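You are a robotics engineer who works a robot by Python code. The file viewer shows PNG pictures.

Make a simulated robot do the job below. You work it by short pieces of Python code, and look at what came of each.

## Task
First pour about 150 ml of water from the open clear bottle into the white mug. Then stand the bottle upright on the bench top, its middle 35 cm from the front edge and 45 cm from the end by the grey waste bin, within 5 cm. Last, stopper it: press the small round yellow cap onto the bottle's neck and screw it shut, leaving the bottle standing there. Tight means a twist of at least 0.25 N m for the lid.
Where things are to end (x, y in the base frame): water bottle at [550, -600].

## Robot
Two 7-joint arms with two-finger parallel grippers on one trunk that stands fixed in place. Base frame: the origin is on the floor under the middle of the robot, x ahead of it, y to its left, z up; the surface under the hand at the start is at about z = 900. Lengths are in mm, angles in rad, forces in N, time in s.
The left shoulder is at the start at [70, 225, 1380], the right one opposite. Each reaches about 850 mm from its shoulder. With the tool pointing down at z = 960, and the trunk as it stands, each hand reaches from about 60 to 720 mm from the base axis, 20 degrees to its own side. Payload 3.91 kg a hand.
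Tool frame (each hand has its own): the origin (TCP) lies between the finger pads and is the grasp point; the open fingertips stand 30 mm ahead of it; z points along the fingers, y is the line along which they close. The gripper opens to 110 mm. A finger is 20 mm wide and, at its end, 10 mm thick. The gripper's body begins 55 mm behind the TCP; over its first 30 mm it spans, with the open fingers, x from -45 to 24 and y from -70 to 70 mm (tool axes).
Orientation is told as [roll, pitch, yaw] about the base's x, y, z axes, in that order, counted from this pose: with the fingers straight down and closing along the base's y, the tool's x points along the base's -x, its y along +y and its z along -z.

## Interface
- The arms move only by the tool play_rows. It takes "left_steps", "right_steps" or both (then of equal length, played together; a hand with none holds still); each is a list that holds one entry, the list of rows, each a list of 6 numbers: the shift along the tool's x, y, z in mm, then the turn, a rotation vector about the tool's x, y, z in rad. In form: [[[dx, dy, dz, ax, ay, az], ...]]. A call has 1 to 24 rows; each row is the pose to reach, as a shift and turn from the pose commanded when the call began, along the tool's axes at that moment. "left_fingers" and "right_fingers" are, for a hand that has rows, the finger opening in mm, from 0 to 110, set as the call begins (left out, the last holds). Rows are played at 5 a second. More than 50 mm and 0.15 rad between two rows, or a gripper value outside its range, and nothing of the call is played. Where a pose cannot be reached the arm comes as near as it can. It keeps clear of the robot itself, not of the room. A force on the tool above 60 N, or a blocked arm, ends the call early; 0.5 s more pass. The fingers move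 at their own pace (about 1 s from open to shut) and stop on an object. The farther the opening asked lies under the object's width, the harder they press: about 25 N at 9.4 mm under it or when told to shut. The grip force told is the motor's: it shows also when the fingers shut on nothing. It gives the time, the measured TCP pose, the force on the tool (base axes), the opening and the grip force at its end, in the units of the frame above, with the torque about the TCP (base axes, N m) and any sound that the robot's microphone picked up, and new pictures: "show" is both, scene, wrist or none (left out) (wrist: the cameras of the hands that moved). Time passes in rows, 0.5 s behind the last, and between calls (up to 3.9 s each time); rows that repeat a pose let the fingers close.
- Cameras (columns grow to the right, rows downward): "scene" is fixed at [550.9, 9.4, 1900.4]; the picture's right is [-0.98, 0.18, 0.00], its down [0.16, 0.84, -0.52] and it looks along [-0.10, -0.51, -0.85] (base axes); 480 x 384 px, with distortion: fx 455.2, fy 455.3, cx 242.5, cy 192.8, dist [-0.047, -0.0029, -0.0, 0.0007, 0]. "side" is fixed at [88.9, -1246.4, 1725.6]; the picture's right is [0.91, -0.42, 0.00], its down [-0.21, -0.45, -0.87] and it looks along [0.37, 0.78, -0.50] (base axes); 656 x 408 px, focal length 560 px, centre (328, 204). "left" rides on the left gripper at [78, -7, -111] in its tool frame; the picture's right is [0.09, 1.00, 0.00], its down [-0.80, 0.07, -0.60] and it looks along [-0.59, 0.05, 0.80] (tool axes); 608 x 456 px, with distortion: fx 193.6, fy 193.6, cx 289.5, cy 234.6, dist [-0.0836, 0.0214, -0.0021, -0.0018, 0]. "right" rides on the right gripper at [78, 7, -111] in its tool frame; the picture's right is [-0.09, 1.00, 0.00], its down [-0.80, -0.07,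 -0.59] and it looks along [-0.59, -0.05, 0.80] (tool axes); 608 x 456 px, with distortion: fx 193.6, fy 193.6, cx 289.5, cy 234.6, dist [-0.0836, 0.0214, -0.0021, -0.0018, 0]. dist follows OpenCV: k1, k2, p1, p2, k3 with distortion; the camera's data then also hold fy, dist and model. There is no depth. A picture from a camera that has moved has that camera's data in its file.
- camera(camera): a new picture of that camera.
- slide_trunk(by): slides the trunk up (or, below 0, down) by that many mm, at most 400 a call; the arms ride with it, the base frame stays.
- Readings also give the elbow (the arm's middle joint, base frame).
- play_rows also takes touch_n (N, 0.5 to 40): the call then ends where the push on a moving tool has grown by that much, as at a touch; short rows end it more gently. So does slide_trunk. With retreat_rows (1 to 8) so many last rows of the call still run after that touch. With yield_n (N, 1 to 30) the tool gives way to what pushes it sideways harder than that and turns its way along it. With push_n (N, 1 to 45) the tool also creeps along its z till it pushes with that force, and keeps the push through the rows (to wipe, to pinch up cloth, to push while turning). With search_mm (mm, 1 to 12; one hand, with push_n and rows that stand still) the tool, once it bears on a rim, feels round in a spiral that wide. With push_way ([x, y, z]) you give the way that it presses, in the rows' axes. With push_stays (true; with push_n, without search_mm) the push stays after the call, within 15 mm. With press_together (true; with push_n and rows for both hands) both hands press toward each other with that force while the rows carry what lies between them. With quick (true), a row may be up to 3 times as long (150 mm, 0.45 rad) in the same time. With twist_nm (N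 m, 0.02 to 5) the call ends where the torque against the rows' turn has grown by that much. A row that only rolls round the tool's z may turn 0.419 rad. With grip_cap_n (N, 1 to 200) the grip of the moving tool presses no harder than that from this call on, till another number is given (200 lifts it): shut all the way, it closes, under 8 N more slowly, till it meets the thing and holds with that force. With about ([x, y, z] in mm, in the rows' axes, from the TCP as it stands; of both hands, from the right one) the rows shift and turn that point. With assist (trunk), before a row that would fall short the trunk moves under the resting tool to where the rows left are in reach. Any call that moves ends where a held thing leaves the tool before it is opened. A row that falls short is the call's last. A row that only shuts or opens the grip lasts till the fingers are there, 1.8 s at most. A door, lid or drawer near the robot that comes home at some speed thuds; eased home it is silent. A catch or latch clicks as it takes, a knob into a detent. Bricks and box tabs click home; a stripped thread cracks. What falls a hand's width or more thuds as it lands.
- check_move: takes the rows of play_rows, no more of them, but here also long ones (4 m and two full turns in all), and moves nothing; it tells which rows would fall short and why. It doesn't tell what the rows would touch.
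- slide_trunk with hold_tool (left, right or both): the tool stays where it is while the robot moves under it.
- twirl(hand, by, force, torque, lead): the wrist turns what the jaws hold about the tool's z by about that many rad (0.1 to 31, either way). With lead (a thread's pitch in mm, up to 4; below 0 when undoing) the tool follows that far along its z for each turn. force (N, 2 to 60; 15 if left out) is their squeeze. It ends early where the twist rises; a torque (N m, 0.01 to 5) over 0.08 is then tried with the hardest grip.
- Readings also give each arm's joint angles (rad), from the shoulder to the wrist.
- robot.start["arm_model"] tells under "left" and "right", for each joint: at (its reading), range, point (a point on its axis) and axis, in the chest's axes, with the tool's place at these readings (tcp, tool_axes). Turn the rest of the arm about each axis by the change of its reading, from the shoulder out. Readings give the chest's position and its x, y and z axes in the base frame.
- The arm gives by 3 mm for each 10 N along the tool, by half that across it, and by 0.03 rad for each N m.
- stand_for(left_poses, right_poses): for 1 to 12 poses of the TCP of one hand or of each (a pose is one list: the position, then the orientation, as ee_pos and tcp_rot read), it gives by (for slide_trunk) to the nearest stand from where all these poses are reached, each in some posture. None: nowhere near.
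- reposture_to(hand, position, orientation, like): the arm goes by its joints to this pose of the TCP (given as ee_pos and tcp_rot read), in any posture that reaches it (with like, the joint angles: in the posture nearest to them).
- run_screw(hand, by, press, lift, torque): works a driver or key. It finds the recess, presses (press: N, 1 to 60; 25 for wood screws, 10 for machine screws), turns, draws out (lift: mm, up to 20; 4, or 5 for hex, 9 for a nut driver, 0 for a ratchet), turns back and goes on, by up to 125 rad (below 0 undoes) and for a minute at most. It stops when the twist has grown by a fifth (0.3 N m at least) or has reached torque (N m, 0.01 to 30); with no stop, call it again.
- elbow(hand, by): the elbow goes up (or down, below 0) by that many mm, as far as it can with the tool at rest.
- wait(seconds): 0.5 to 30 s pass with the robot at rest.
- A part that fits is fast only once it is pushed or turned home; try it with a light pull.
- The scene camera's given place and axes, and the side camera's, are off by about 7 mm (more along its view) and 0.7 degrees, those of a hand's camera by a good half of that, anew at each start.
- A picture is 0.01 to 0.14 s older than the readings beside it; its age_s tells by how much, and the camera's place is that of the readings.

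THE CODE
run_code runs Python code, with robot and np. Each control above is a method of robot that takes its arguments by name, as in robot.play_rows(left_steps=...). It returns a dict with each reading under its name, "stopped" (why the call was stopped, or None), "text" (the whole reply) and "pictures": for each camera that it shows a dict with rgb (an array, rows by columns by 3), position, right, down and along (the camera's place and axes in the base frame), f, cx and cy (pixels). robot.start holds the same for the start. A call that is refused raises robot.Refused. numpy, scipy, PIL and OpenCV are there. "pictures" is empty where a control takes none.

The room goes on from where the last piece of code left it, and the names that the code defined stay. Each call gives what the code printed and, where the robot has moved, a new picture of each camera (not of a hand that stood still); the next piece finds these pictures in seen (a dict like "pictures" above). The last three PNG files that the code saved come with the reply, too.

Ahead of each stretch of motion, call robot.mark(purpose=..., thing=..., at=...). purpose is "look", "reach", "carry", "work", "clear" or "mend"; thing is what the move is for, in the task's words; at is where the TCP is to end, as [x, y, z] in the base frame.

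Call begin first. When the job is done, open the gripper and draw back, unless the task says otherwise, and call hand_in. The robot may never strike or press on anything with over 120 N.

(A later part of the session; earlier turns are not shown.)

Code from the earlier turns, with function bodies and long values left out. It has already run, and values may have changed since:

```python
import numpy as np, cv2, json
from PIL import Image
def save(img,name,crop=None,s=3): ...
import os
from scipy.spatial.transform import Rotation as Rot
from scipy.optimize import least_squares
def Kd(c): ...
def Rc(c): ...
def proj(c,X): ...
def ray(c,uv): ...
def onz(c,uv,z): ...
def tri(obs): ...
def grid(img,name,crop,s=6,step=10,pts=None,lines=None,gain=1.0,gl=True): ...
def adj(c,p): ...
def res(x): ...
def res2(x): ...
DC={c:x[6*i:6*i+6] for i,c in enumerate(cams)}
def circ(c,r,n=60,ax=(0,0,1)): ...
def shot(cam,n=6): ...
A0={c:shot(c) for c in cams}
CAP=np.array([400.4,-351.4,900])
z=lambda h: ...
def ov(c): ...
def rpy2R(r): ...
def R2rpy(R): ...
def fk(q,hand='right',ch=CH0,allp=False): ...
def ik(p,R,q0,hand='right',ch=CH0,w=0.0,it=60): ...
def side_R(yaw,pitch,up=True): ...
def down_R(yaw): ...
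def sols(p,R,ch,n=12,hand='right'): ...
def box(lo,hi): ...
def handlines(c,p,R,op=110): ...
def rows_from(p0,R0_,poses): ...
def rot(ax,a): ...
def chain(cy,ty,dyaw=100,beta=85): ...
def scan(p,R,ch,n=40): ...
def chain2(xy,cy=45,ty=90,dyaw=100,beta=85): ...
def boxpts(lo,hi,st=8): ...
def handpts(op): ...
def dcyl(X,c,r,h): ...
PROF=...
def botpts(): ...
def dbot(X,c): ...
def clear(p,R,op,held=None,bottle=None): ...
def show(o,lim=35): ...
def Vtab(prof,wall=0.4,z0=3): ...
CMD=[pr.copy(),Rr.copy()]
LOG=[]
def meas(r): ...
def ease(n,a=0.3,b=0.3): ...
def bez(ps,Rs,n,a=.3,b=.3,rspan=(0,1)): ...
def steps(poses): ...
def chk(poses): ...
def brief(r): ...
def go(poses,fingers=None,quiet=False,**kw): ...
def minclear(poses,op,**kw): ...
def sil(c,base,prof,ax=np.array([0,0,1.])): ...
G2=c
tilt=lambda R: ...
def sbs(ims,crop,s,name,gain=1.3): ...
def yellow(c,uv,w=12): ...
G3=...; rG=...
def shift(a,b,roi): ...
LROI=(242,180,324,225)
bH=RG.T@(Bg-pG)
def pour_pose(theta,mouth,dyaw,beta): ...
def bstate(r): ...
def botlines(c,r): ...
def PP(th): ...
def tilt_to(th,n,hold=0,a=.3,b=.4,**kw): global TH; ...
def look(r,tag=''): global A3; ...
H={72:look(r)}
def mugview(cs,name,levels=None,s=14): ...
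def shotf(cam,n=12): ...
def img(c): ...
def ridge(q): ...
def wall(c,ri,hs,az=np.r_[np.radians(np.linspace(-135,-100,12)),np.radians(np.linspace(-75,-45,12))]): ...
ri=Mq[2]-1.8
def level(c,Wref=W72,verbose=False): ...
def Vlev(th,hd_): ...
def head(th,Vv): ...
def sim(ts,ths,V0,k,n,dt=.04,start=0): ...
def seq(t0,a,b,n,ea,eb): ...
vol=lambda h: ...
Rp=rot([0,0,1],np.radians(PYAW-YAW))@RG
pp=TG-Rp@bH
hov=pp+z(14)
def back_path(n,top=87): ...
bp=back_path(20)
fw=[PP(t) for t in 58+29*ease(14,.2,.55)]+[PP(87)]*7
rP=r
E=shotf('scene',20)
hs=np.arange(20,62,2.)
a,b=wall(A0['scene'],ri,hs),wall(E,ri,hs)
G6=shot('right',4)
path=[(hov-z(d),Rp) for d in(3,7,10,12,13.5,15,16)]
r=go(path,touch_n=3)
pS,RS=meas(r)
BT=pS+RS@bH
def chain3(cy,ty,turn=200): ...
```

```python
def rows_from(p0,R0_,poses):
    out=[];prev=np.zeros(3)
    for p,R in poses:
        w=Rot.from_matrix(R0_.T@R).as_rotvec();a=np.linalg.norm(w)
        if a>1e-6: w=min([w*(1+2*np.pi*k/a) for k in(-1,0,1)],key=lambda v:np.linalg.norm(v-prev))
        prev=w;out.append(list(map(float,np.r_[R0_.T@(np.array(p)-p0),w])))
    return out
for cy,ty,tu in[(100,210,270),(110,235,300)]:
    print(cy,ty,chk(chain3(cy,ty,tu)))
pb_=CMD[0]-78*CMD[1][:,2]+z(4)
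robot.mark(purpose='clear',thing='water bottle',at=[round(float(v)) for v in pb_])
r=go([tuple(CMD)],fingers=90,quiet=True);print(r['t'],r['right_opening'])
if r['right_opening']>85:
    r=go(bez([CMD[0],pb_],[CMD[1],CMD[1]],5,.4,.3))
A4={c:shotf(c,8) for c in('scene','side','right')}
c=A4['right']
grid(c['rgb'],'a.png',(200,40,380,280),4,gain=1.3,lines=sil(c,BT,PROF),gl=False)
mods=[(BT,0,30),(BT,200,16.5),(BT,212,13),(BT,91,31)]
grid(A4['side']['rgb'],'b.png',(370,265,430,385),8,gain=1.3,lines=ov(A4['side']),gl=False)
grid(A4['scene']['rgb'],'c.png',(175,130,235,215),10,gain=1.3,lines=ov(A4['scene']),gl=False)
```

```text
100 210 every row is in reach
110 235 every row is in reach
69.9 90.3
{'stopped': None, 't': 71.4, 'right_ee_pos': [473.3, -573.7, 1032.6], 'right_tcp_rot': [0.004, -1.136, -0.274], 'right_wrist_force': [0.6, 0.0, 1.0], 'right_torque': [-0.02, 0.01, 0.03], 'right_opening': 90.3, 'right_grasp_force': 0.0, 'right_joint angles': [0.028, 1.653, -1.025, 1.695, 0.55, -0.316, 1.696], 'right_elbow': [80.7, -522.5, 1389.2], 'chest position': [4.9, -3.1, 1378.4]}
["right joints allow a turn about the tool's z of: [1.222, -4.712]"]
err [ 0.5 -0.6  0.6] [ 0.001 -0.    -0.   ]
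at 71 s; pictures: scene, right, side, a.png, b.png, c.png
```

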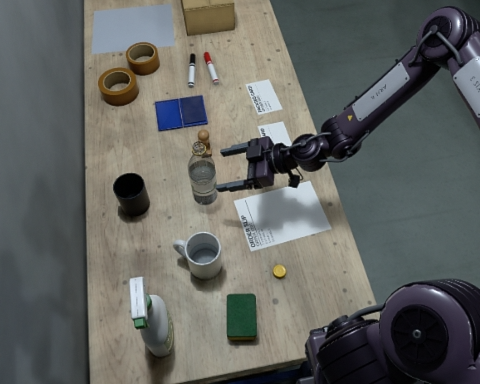

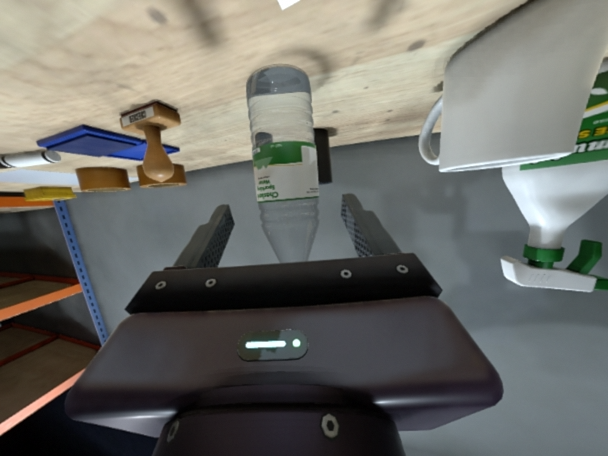

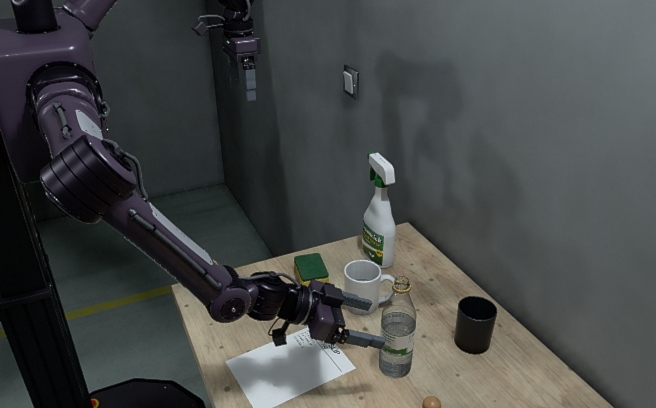

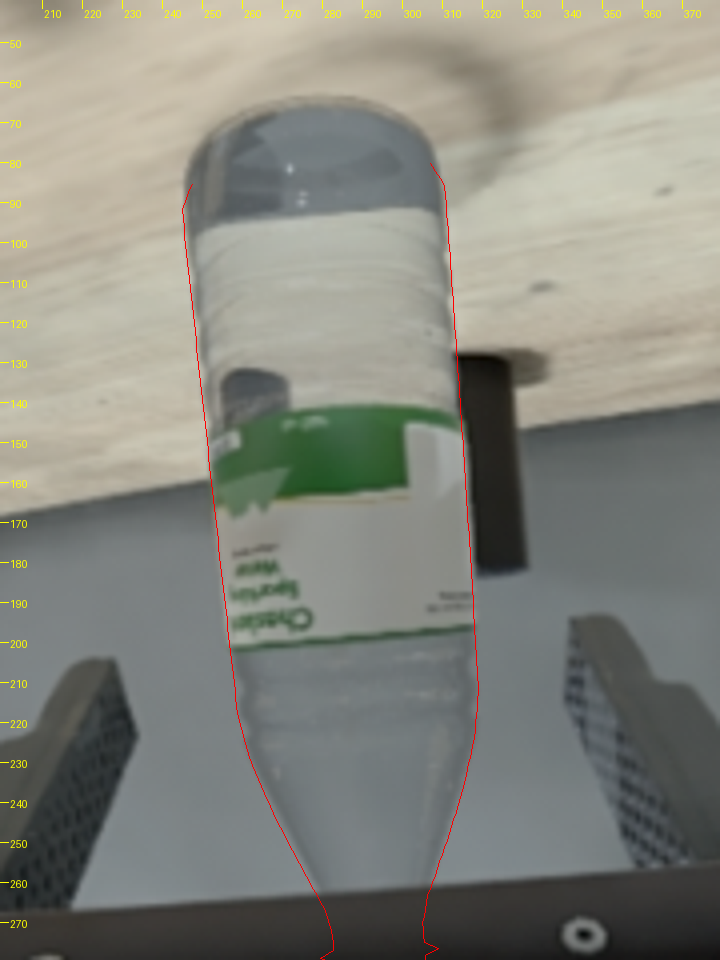

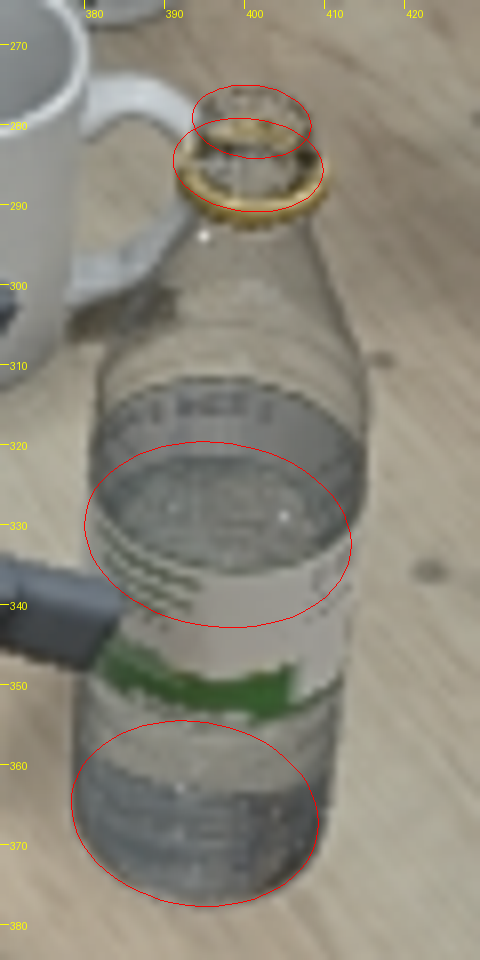

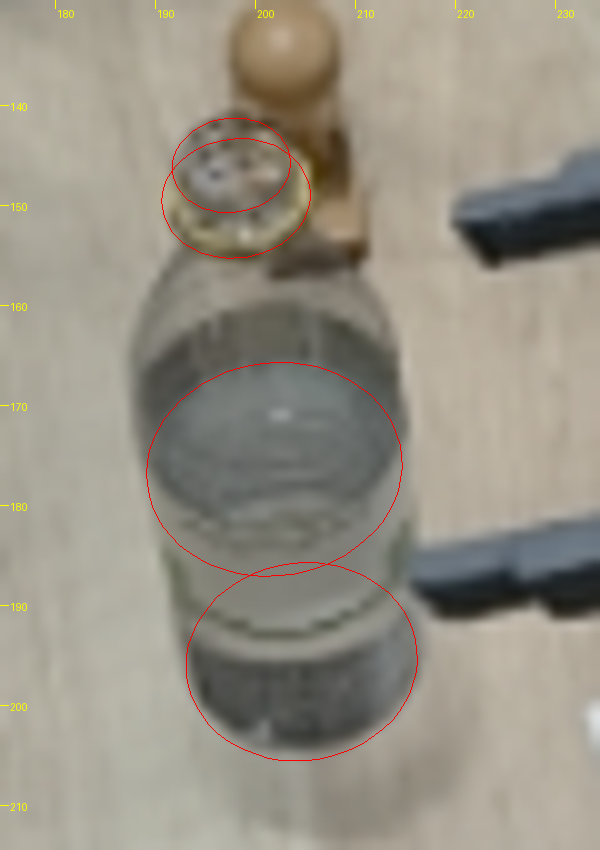

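```python
CY=100
pc=CAP+z(75)
Rcap=down_R(CY)
path=bez([CMD[0],CMD[0]+[-45,25,25],pc+[0,-50,60],pc],[CMD[1],Rcap],21,.2,.25)
print(steps(path),chk(path),show(minclear(path,90,bottle=BT),45))
if steps(path)[1]<.15 and chk(path).startswith('every') and min(minclear(path,90,bottle=BT).values())>20:
    robot.mark(purpose='reach',thing='yellow cap',at=[400,-351,932])
    r=go(path,fingers=56)
    c=shotf('right',5);CP=c
    L=[proj(c,circ(CAP+z(h),15.5)) for h in(0,12)]
    u,v=proj(c,CAP)[0].astype(int)
    grid(c['rgb'],'a.png',(u-60,v-50,u+60,v+60),8,lines=L,gl=False)
```

```text
(np.float64(14.63774987150284), 0.12573176979323192) every row is in reach {'fing-bottle': 29, 'fing-sponge': 40}
{'stopped': None, 't': 76.6, 'right_ee_pos': [400.5, -352.9, 974.7], 'right_tcp_rot': [-0.001, -0.001, 1.746], 'right_wrist_force': [0.0, 0.3, -0.5], 'right_torque': [0.02, 0.03, 0.0], 'right_opening': 56.2, 'right_grasp_force': 0.1, 'right_joint angles': [-0.981, 2.365, 0.159, 1.925, -0.545, 0.103, 0.726], 'right_elbow': [260.3, -432.9, 1482.0], 'chest position': [5.3, -2.7, 1375.7]}
["right joints allow a turn about the tool's z of: [2.443, -3.84]"]
err [ 0.1 -1.5 -0.3] [ 0.001 -0.001  0.001]
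at 77 s; pictures: scene, right, side, a.png
```

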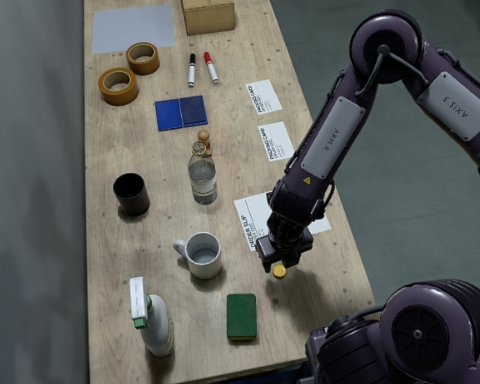

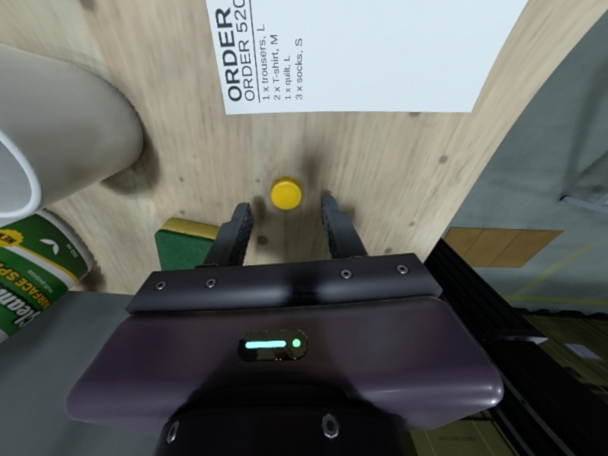

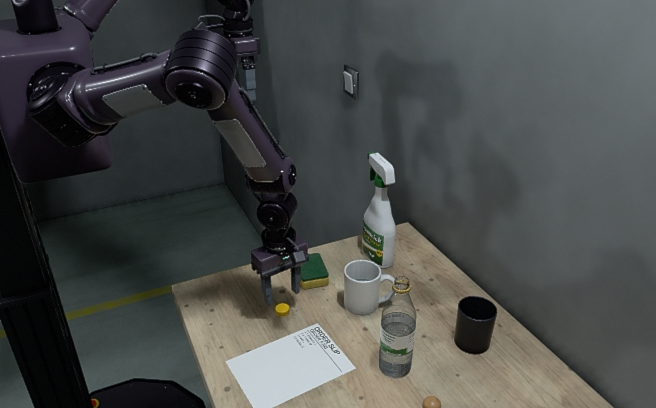

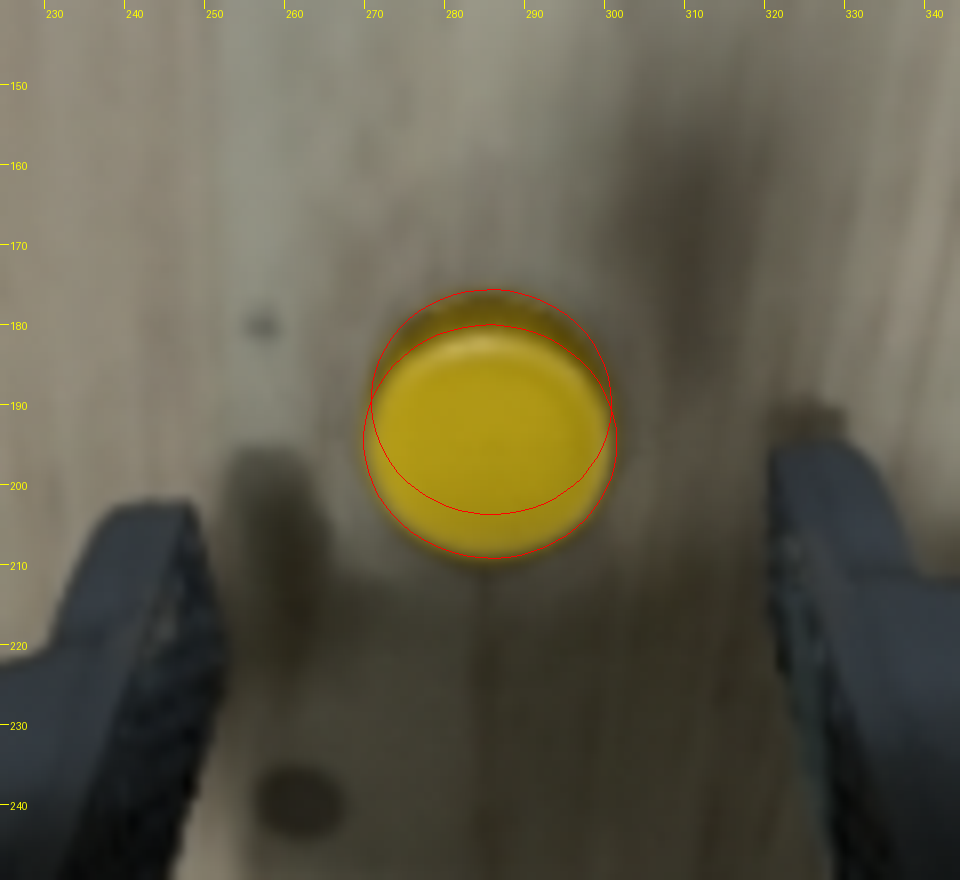

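```python
CAP=np.array([400.5,-351.0,900.])
err=meas(r)[0]-CMD[0]
pcg=CAP+z(32.6)-err*np.array([1,.7,0])
r=go(bez([CMD[0],pcg],[Rcap,Rcap],5,.3,.6))
p,R=meas(r);print('off',R.T@(p-CAP))
d=R.T@(p-CAP)
if abs(d[0])<1.5 and abs(d[1])<2.5 and 931<p[2]<934.2:
    r=go([tuple(CMD)],fingers=0);rC=r
c=shotf('right',5);CG=c
L=[proj(c,circ(CAP+z(h),15.3)) for h in(0,12)]
p,R=meas(r)
grid(c['rgb'],'a.png',(225,160,345,275),8,lines=L+handlines(c,p,R,r['right_opening'])[12:36],gl=False,gain=1.4)
```

```text
{'stopped': None, 't': 78.0, 'right_ee_pos': [400.3, -351.5, 931.4], 'right_tcp_rot': [-0.002, -0.001, 1.746], 'right_wrist_force': [-0.2, 0.5, 0.0], 'right_torque': [-0.01, 0.04, 0.0], 'right_opening': 56.2, 'right_grasp_force': 0.1, 'right_joint angles': [-1.155, 2.402, 0.202, 1.834, -0.468, 0.063, 0.737], 'right_elbow': [283.9, -424.0, 1451.6], 'chest position': [5.6, -1.7, 1378.8]}
["right joints allow a turn about the tool's z of: [2.269, -3.84]"]
err [-0.1 -1.6 -1.2] [ 0.001 -0.002  0.001]
off [  0.426   0.221 -31.401]
{'stopped': None, 't': 79.1, 'right_ee_pos': [401.0, -351.1, 932.7], 'right_tcp_rot': [0.003, -0.004, 1.743], 'right_wrist_force': [0.8, -0.6, 0.0], 'right_mean force': [0.0, -0.12, -0.06], 'right_torque': [0.0, -0.02, -0.01], 'right_opening': 30.9, 'right_grasp_force': 25.4, 'right_joint angles': [-1.152, 2.4, 0.202, 1.833, -0.468, 0.07, 0.733], 'right_elbow': [282.7, -427.1, 1453.7], 'chest position': [5.6, -1.6, 1378.8]}
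["right joints allow a turn about the tool's z of: [2.269, -3.84]"]
err [ 0.6 -1.2  0.1] [ 0.003  0.004 -0.002]
at 79 s; pictures: scene, right, side, a.png
```

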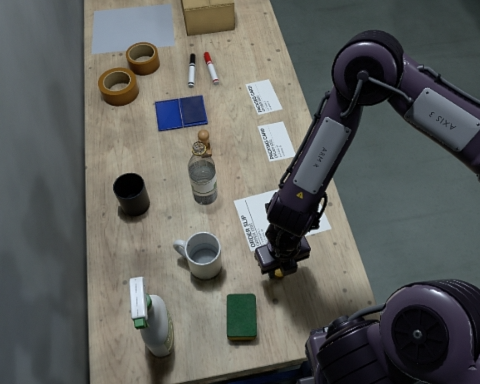

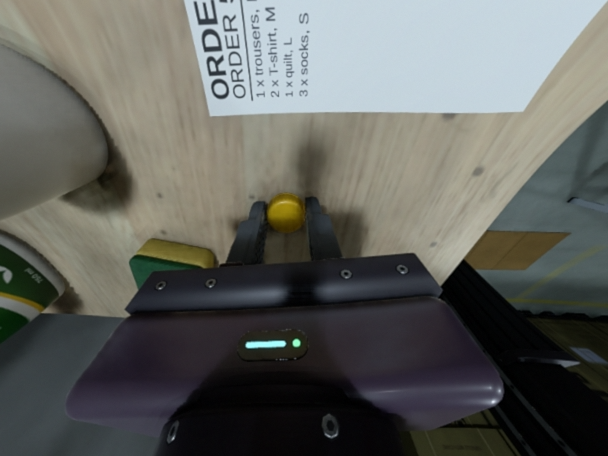

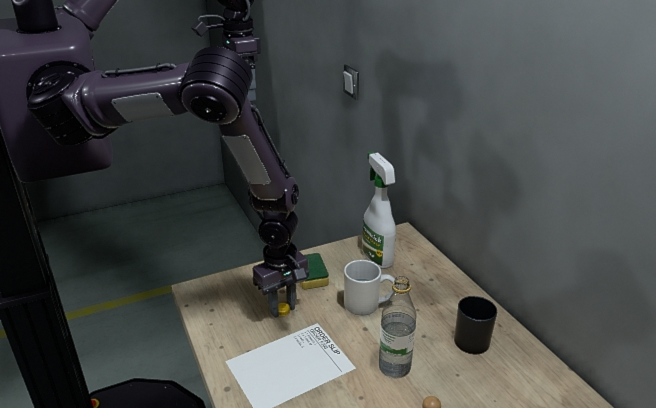

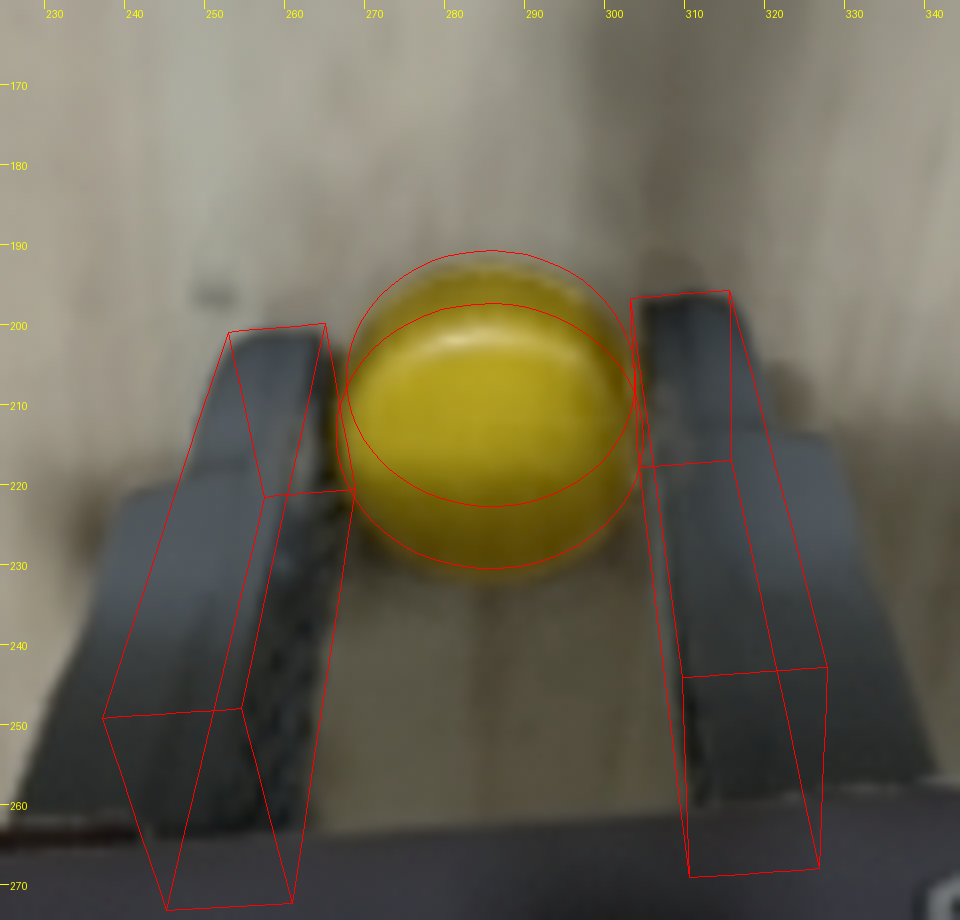

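```python
TY=250
Rt=down_R(TY);pt=BT+z(212+12+32)
p0=CMD[0]
path=bez([p0,p0+[0,0,150],pt+[-90,130,50],pt+[-10,15,35],pt],[Rcap,Rt],23,.18,.25,rspan=(0.02,.99))
print(steps(path))
ext=path[::3]+[path[-1],(pt-z(25),Rt)]+[(pt-z(26),down_R(TY-k)) for k in range(40,300,40)]
print(chk(ext))
CH=np.concatenate([circ([0,0,h],15.5) for h in(20,32)])
o=minclear(path[3:],31,bottle=BT,held=CH);print(show(o,45))
print([ (p.round(),round(dbot(p+CH@R.T,BT).min())) for p,R in path[10:]])
```

```text
(np.float64(22.062089332277754), 0.13907761417401576)
every row is in reach
{'bottle-bottle': 12, 'fing-bottle': 14}
[(array([ 439., -424., 1118.]), 158), (array([ 447., -439., 1132.]), 146), (array([ 456., -455., 1145.]), 130), (array([ 466., -471., 1156.]), 113), (array([ 476., -489., 1164.]), 96), (array([ 487., -507., 1171.]), 78), (array([ 498., -525., 1175.]), 60), (array([ 510., -544., 1177.]), 44), (array([ 521., -561., 1175.]), 33), (array([ 530., -575., 1171.]), 27), (array([ 537., -586., 1165.]), 21), (array([ 541., -591., 1159.]), 15), (array([ 542., -592., 1156.]), 12)]
at 79 s; pictures: scene, side
```

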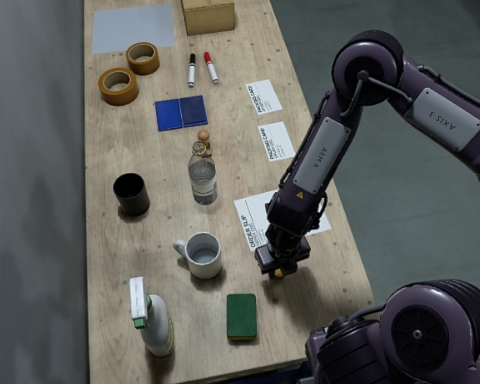

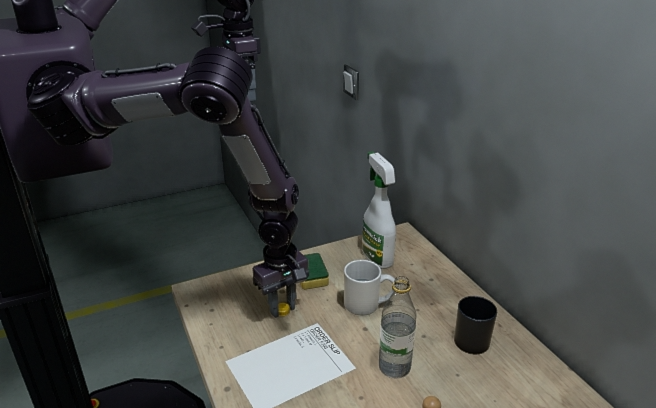

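```python
robot.mark(purpose='carry',thing='yellow cap',at=[542,-592,1134])
r=go(path)
A5={c:shotf(c,8) for c in('scene','side','right')}
def necklines(c,r,capH=np.array([-.8,0,32.])):
    p,R=meas(r)
    return [proj(c,circ(BT+z(h),rr)) for h,rr in((200,16.5),(212,13))]+[proj(c,circ(p+R@(capH-z(h)),15.3,ax=R[:,2])) for h in(0,12.5)]
def neckviews(A,r,lines=True):
    outs=[]
    for k,w,s in(('right',36,8),('side',22,13),('scene',22,13)):
        c=A[k];u,v=proj(c,BT+z(212))[0].round().astype(int)
        if k=='right': v+=6
        col=[]
        for L in([None,necklines(c,r)] if lines else[None]):
            grid(c['rgb'],'tmp.png',(u-w,v-w,u+w,v+w),s,lines=L,gl=False,gain=1.3);col.append(np.array(Image.open('tmp.png'))[:572,:572])
        outs.append(np.concatenate(col,0))
    os.remove('tmp.png');Image.fromarray(np.concatenate(outs,1)).save('a.png')
neckviews(A5,r)
```

```text
{'stopped': None, 't': 84.7, 'right_ee_pos': [541.6, -593.0, 1157.0], 'right_tcp_rot': [0.002, 0.003, -1.921], 'right_wrist_force': [-0.6, 0.3, -1.0], 'right_torque': [0.01, -0.02, -0.01], 'right_opening': 30.9, 'right_grasp_force': 25.4, 'right_joint angles': [-0.942, 2.482, -0.099, 0.991, -0.541, 1.012, -2.306], 'right_elbow': [273.5, -409.5, 1501.2], 'chest position': [6.2, -3.5, 1378.2]}
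["right joints allow a turn about the tool's z of: [5.76, -1.047]"]
err [-0.  -0.9  1. ] [ 0.002 -0.003 -0.001]
at 85 s; pictures: scene, right, side, a.png
```

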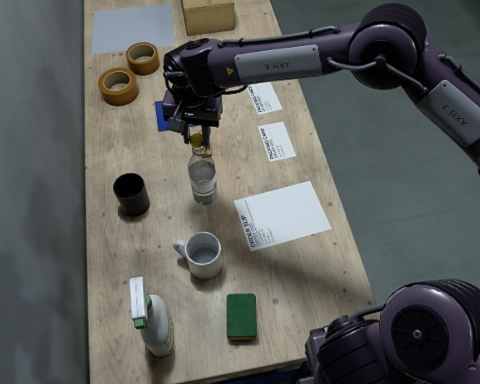

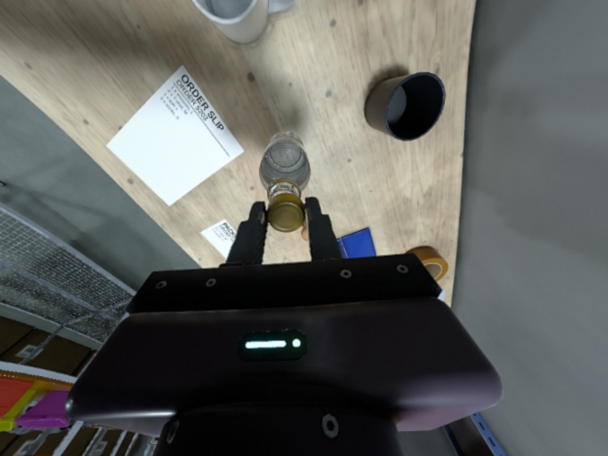

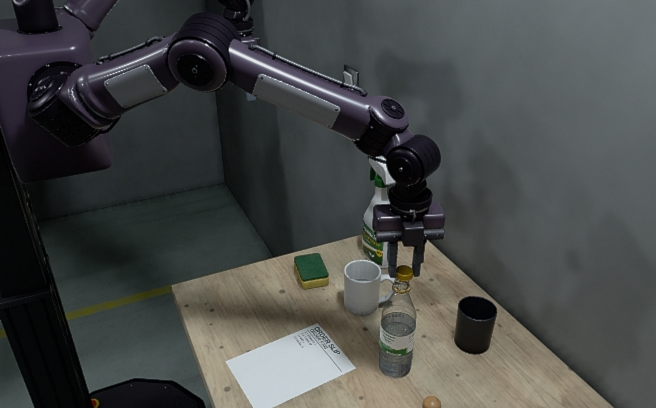

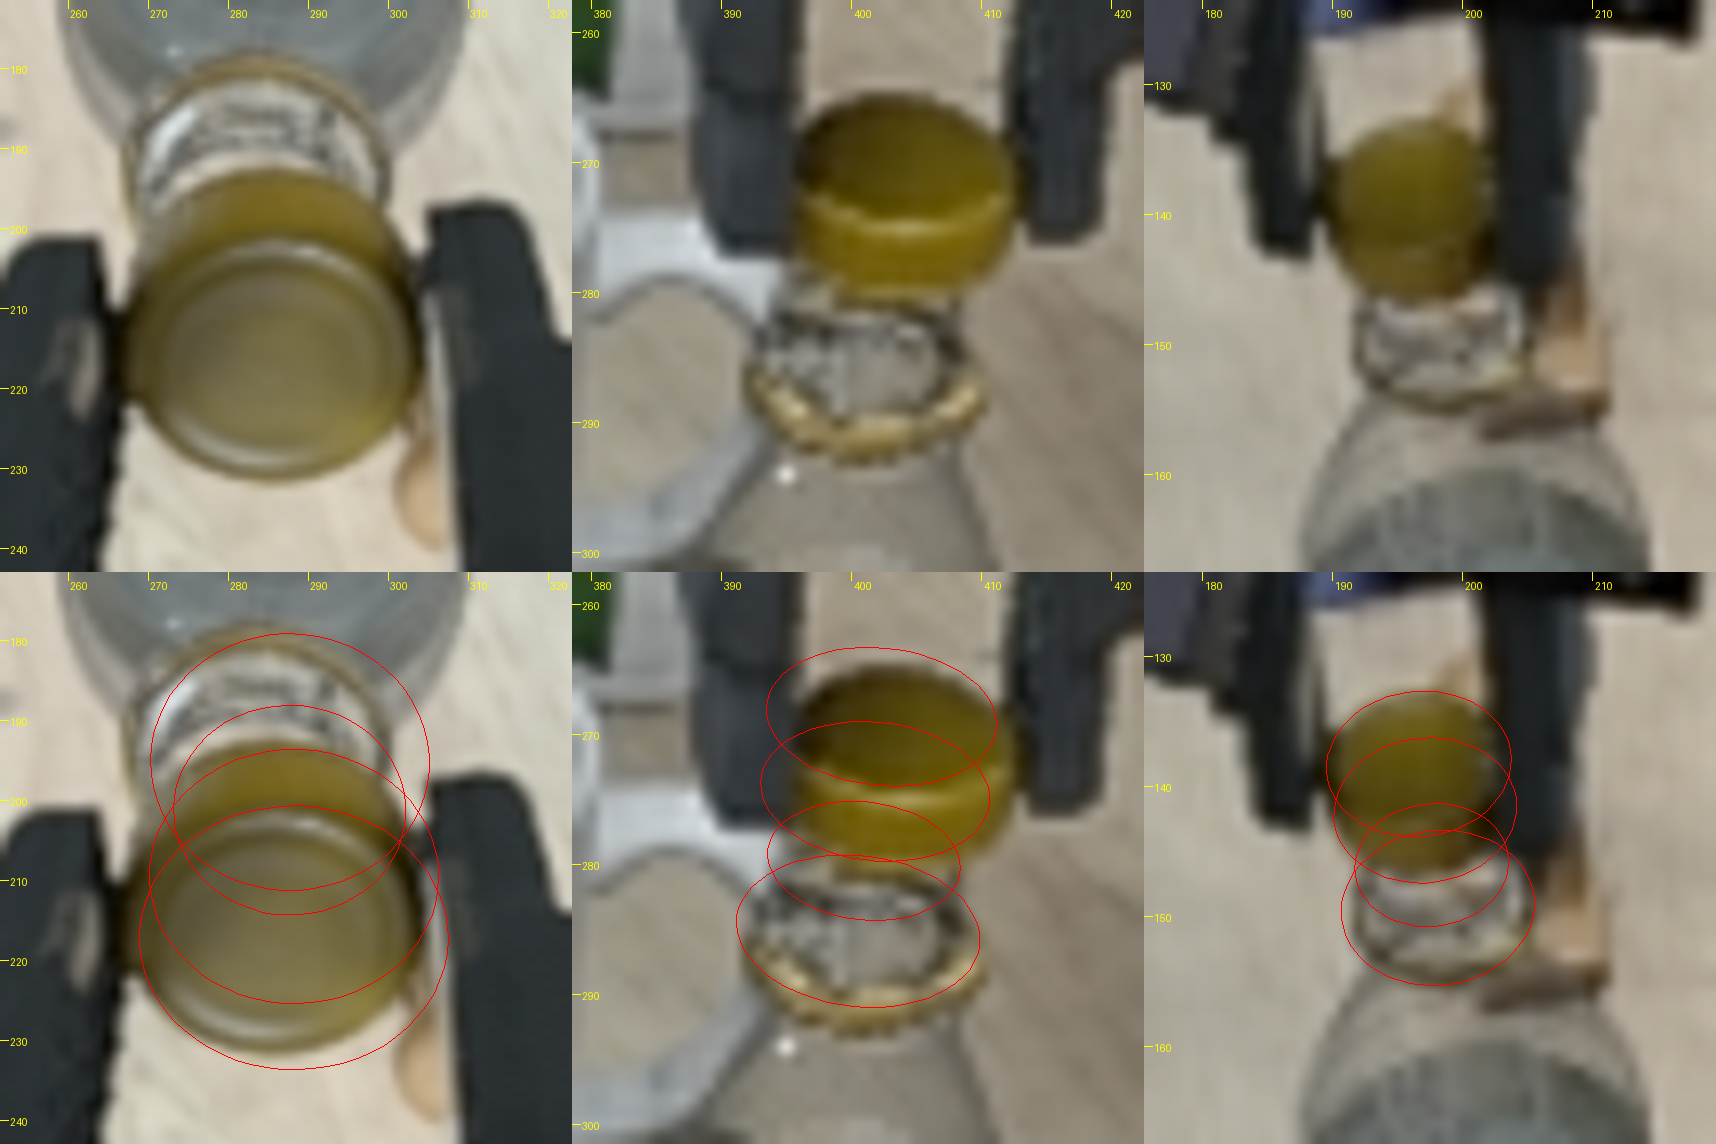

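```python
r5=r
for nm,c,rr in[('G2',G2,None),('G3',G3,rG),('A4',A4['right'],LOG[-5]),('CG',CG,rC),('A5',A5['right'],r5)]:
    if rr is None: continue
    p,R=meas(rr);print(nm,R.T@(c['position']-p),Rot.from_matrix(R.T@Rc(c)).as_rotvec())
pic=robot.camera(camera='right')['pictures']['right'];p,R=meas(r5);print(R.T@(pic['position']-p),R.T@pic['along'],R.T@pic['right'])
pic=seen['right'];print(R.T@(pic['position']-p),R.T@pic['along'],R.T@pic['right'])
c=A5['right'];grid(c['rgb'],'a.png',(260,172,312,238),16,step=5,gain=1.2)
c=A5['side'];grid(c['rgb'],'b.png',(384,258,422,298),24,step=5,gain=1.4)
c=A5['scene'];grid(c['rgb'],'c.png',(182,126,214,160),26,step=5,gain=1.4)
```

```text
G3 [  78.282    9.975 -113.521] [-0.486 -0.522  1.6  ]
A4 [  79.989   10.369 -112.794] [-0.483 -0.526  1.601]
CG [  78.476   10.05  -112.661] [-0.484 -0.524  1.599]
A5 [  79.728    7.816 -111.828] [-0.484 -0.524  1.601]
[  78.729    5.868 -111.153] [-0.592 -0.053  0.804] [-0.088  0.996  0.001]
[  78.729    5.868 -111.153] [-0.592 -0.053  0.804] [-0.088  0.996  0.001]
at 85 s; pictures: a.png, b.png, c.png
```

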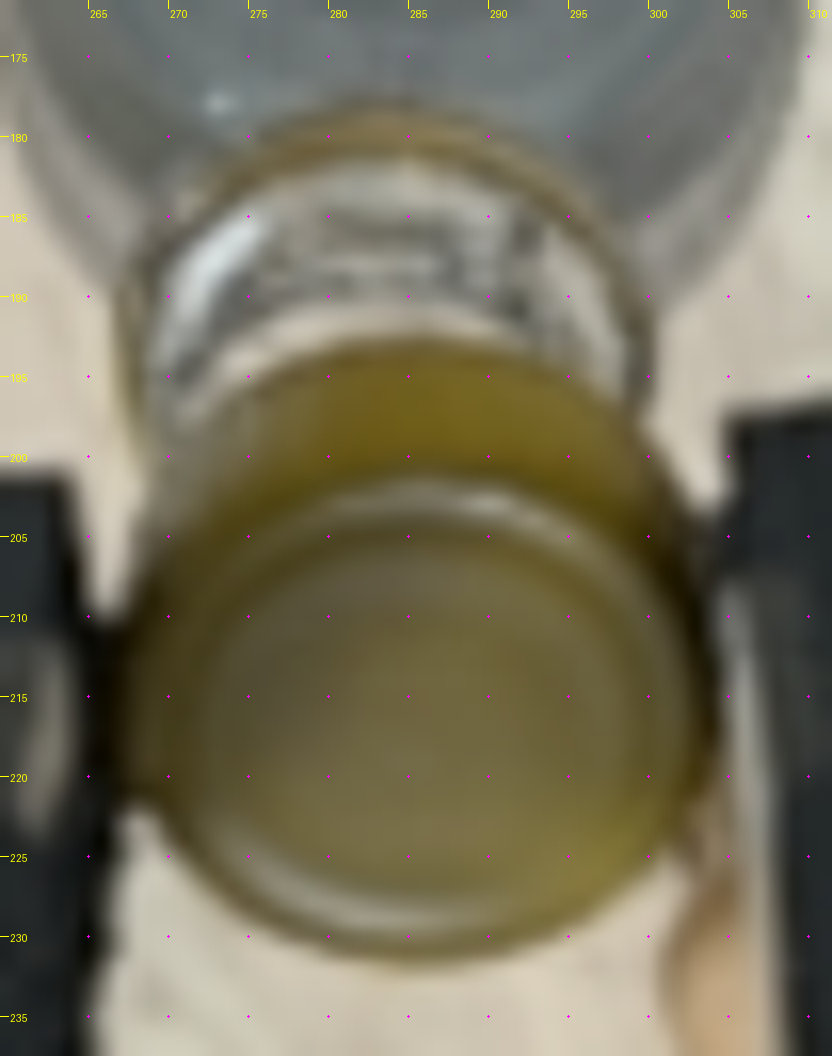

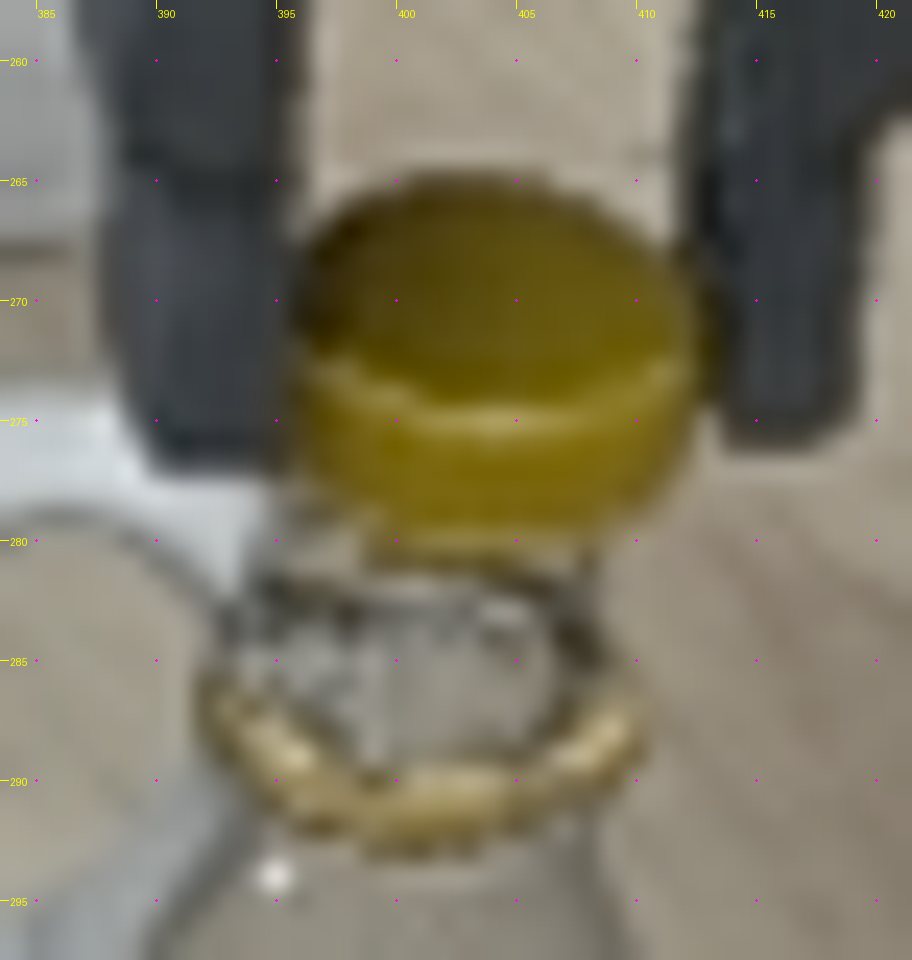

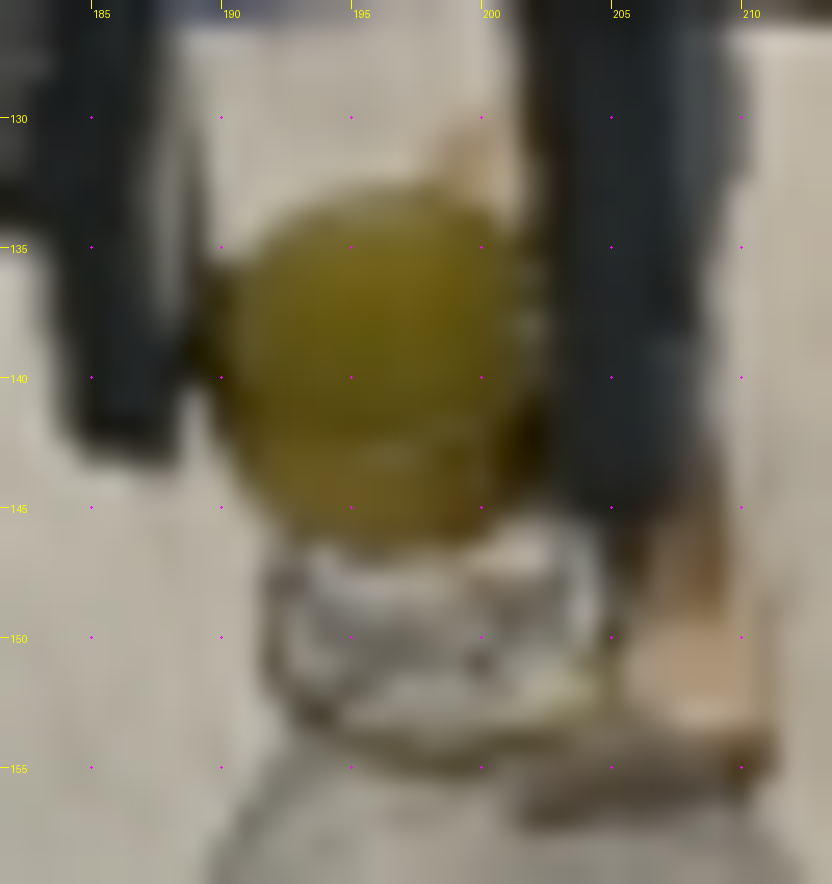

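```python
EP={'right':dict(cap=[(266.6,216),(268.5,222.3),(275,229.3),(280,231.3),(286,231.9),(295,229.6),(301,224.3),(304.4,215),(285,192.6),(277,194.4),(293,194.0),(299.5,198.8),(271.5,198.7),(302.5,204)],
  ring=[(283.5,177.7),(266.5,193),(300.5,194),(272,182),(295.5,182.3),(268,186.8),(299.2,187.5)]),
 'side':dict(cap=[(403,264.5),(398,266.2),(408.5,266),(412.7,270.5),(395.7,270.5),(404,280.6),(409,279.3),(412.2,276),(398,279.2)],ring=[(391.6,286.5),(410.5,288.3),(400.5,293.3),(395,291.5),(407,292)]),
 'scene':dict(cap=[(196.5,132.7),(192,134.3),(189.3,139),(200.5,134),(196.5,147),(191,144.7),(200.5,145.7)],ring=[(191.4,150),(205.5,149.5),(198.5,155.6),(193.5,154),(203,154.1)])}
ang=np.linspace(0,2*np.pi,180,endpoint=False);ND=np.c_[np.cos(ang),np.sin(ang)]
def hull_d(c,X,pts):
    uv=proj(c,X);sup=(uv@ND.T).max(0);return (np.array(pts)@ND.T-sup).max(1)
def capX(q,rc,hc): return np.concatenate([circ(q,rc,40),circ(q+z(hc-1.5),rc,40),circ(q+z(hc),rc-1.2,40)])
def ringX(q,rr): return np.concatenate([circ(q+z(1.3),rr-.3,40),circ(q-z(1.3),rr-.3,40),circ(q,rr,40)])
def fitrel(A,EP,zr=1099.5):
    ks=list(EP)
    def f(x):
        ring=x[:3];cap=ring+x[3:6];out=[]
        for i,k in enumerate(ks):
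            o=x[9+2*i:11+2*i]
            out+=list(hull_d(A[k],capX(cap,x[6],x[7]),np.array(EP[k]['cap'])-o)/.3)+list(hull_d(A[k],ringX(ring,x[8]),np.array(EP[k]['ring'])-o)/.3)+list(o/(2 if k=='right' else 1))
        return np.r_[out,(x[6]-15.5)/.3,(x[7]-12.5)/1,(x[8]-16.5)/1]
    o=least_squares(f,np.r_[BT[:2],zr,0,0,25,15.5,12.5,16.5,np.zeros(2*len(ks))],diff_step=None)
    return o.x,np.sqrt(np.diag(np.linalg.inv(o.jac.T@o.jac))),np.sqrt(np.mean(o.fun**2))
x_,s_,e_=fitrel(A5,EP);print(x_,s_,e_,sep='\n')
```

```text
[ 540.385 -590.878 1098.246    1.196   -1.976   26.901   15.106   12.823   16.292   -2.535   -0.301    1.762    1.326   -0.353   -0.638]
[1.117 1.14  1.314 0.221 0.273 0.501 0.145 0.457 0.164 1.17  1.475 0.58  0.625 0.479 0.583]
0.7451378849591438
at 85 s; pictures: none, as the robot has not moved
```

```python
pn=CMD[0]+[-1.2,2.0,0]
path=[(pn-z(d)+np.array([1.2,-2,0])*k,Rt) for d,k in((2,.5),(6,0),(10,0),(13,0),(15,0),(17,0),(19,0),(21,0),(23,0))]
r=go(path,touch_n=4)
r6=r;A6={c:shotf(c,6) for c in('scene','side','right')}
neckviews(A6,r,lines=False)
```

```text
{'stopped': "stopped in row 9 (right hand): the force on the tool changed by as much as was asked; the commanded pose now lies on the row's line, as far along as the tool got", 't': 87.0, 'right_ee_pos': [539.7, -591.4, 1138.8], 'right_tcp_rot': [0.001, 0.003, -1.921], 'right_wrist_force': [0.5, 0.8, 1.1], 'right_torque': [-0.01, -0.02, -0.01], 'right_opening': 30.9, 'right_grasp_force': 24.6, 'right_joint angles': [-0.97, 2.47, -0.084, 1.002, -0.522, 0.981, -2.288], 'right_elbow': [271.9, -413.1, 1494.6], 'chest position': [6.0, -3.3, 1378.1]}
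["right joints allow a turn about the tool's z of: [5.76, -1.047]", "stopped in row 9 (right hand): the force on the tool changed by as much as was asked; the commanded pose now lies on the row's line, as far along as the tool got"]
err [-0.7 -1.3  5.8] [ 0.003 -0.002 -0.001]
at 87 s; pictures: scene, right, side, a.png
```

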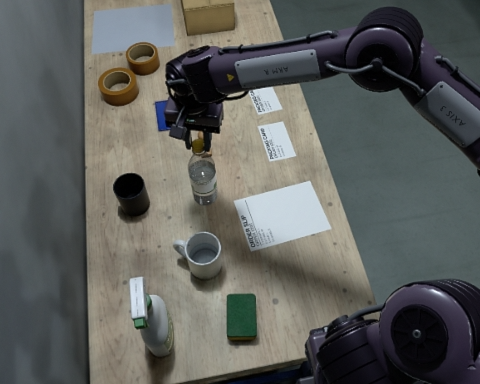

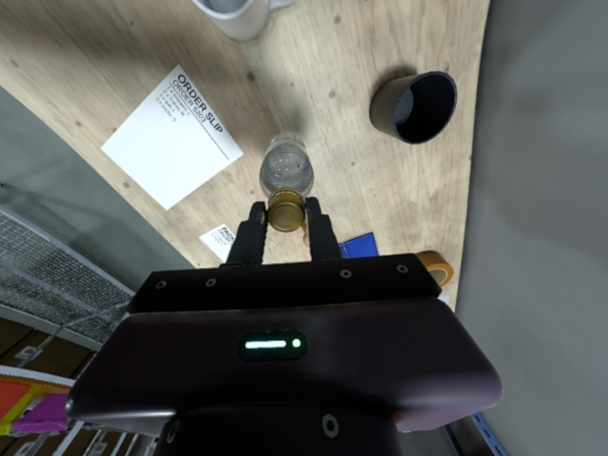

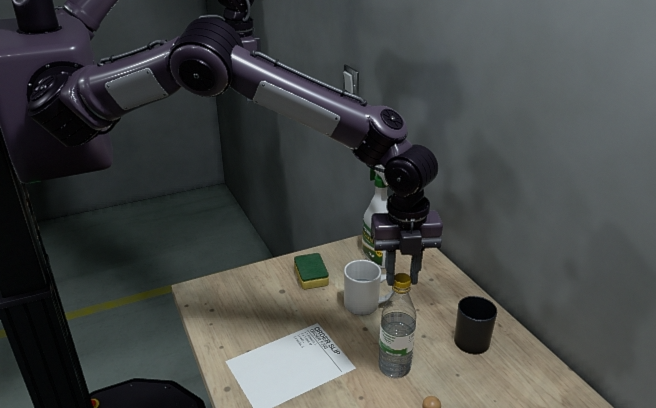

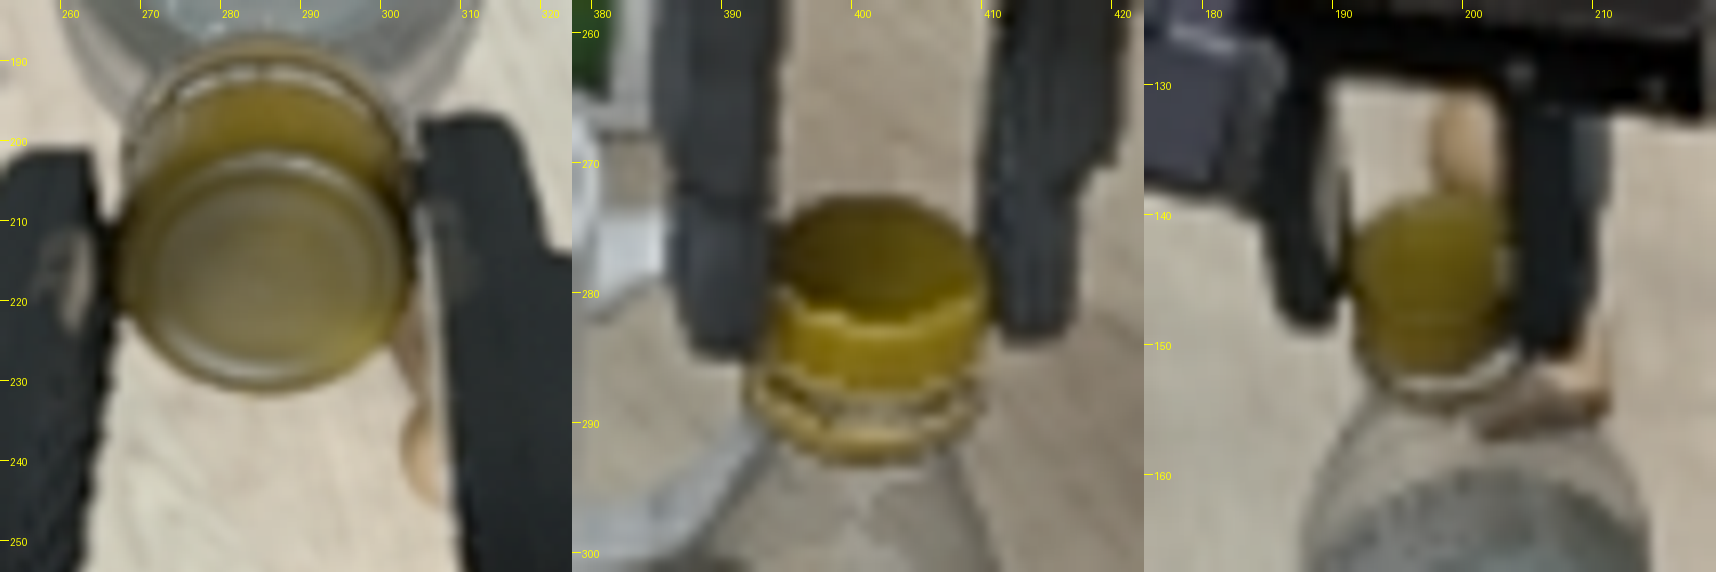

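```python
CROI=(270,196,301,231)
def roll(angles,dz=None,**kw):
    rows=[[0,0,0 if dz is None else float(dz[i]),0,0,float(a)] for i,a in enumerate(angles)]
    r=robot.play_rows(right_steps=[rows],**kw);LOG.append(r);CMD[:]=meas(r);brief(r);return r
def status(r,ref=None):
    global A7
    A7={c:shotf(c,6) for c in('scene','side','right')}
    print('cap in hand shift px',shift(A5['right']['rgb'],A7['right']['rgb'],CROI))
    neckviews(A7,r,lines=False)
    sbs([A4['side']['rgb'],(ref or A6)['side']['rgb'],A7['side']['rgb']],(370,262,426,382),8,'b.png')
    return A7
robot.mark(purpose='work',thing='screw the yellow cap onto the bottle',at=[541,-592,1133])
r=roll([0,0,.08,.25,.5,.8,1.1,1.4,1.57],push_n=12,twist_nm=0.15)
S1=status(r)
```

```text
{'stopped': None, 't': 89.2, 'right_ee_pos': [539.5, -591.5, 1138.0], 'right_tcp_rot': [0.002, 0.006, 2.798], 'right_wrist_force': [-0.6, -0.7, 12.7], 'right_torque': [-0.01, 0.14, 0.03], 'right_opening': 30.9, 'right_grasp_force': 24.7, 'right_joint angles': [-1.093, 2.384, 0.26, 0.838, -0.976, 0.871, -1.101], 'right_elbow': [274.5, -426.7, 1460.6], 'chest position': [4.4, -1.4, 1377.1]}
["right joints allow a turn about the tool's z of: [4.189, -2.618]"]
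cap in hand shift px (np.float64(0.23), np.float64(0.23), 0.71)
at 89 s; pictures: scene, right, side, a.png, b.png
```

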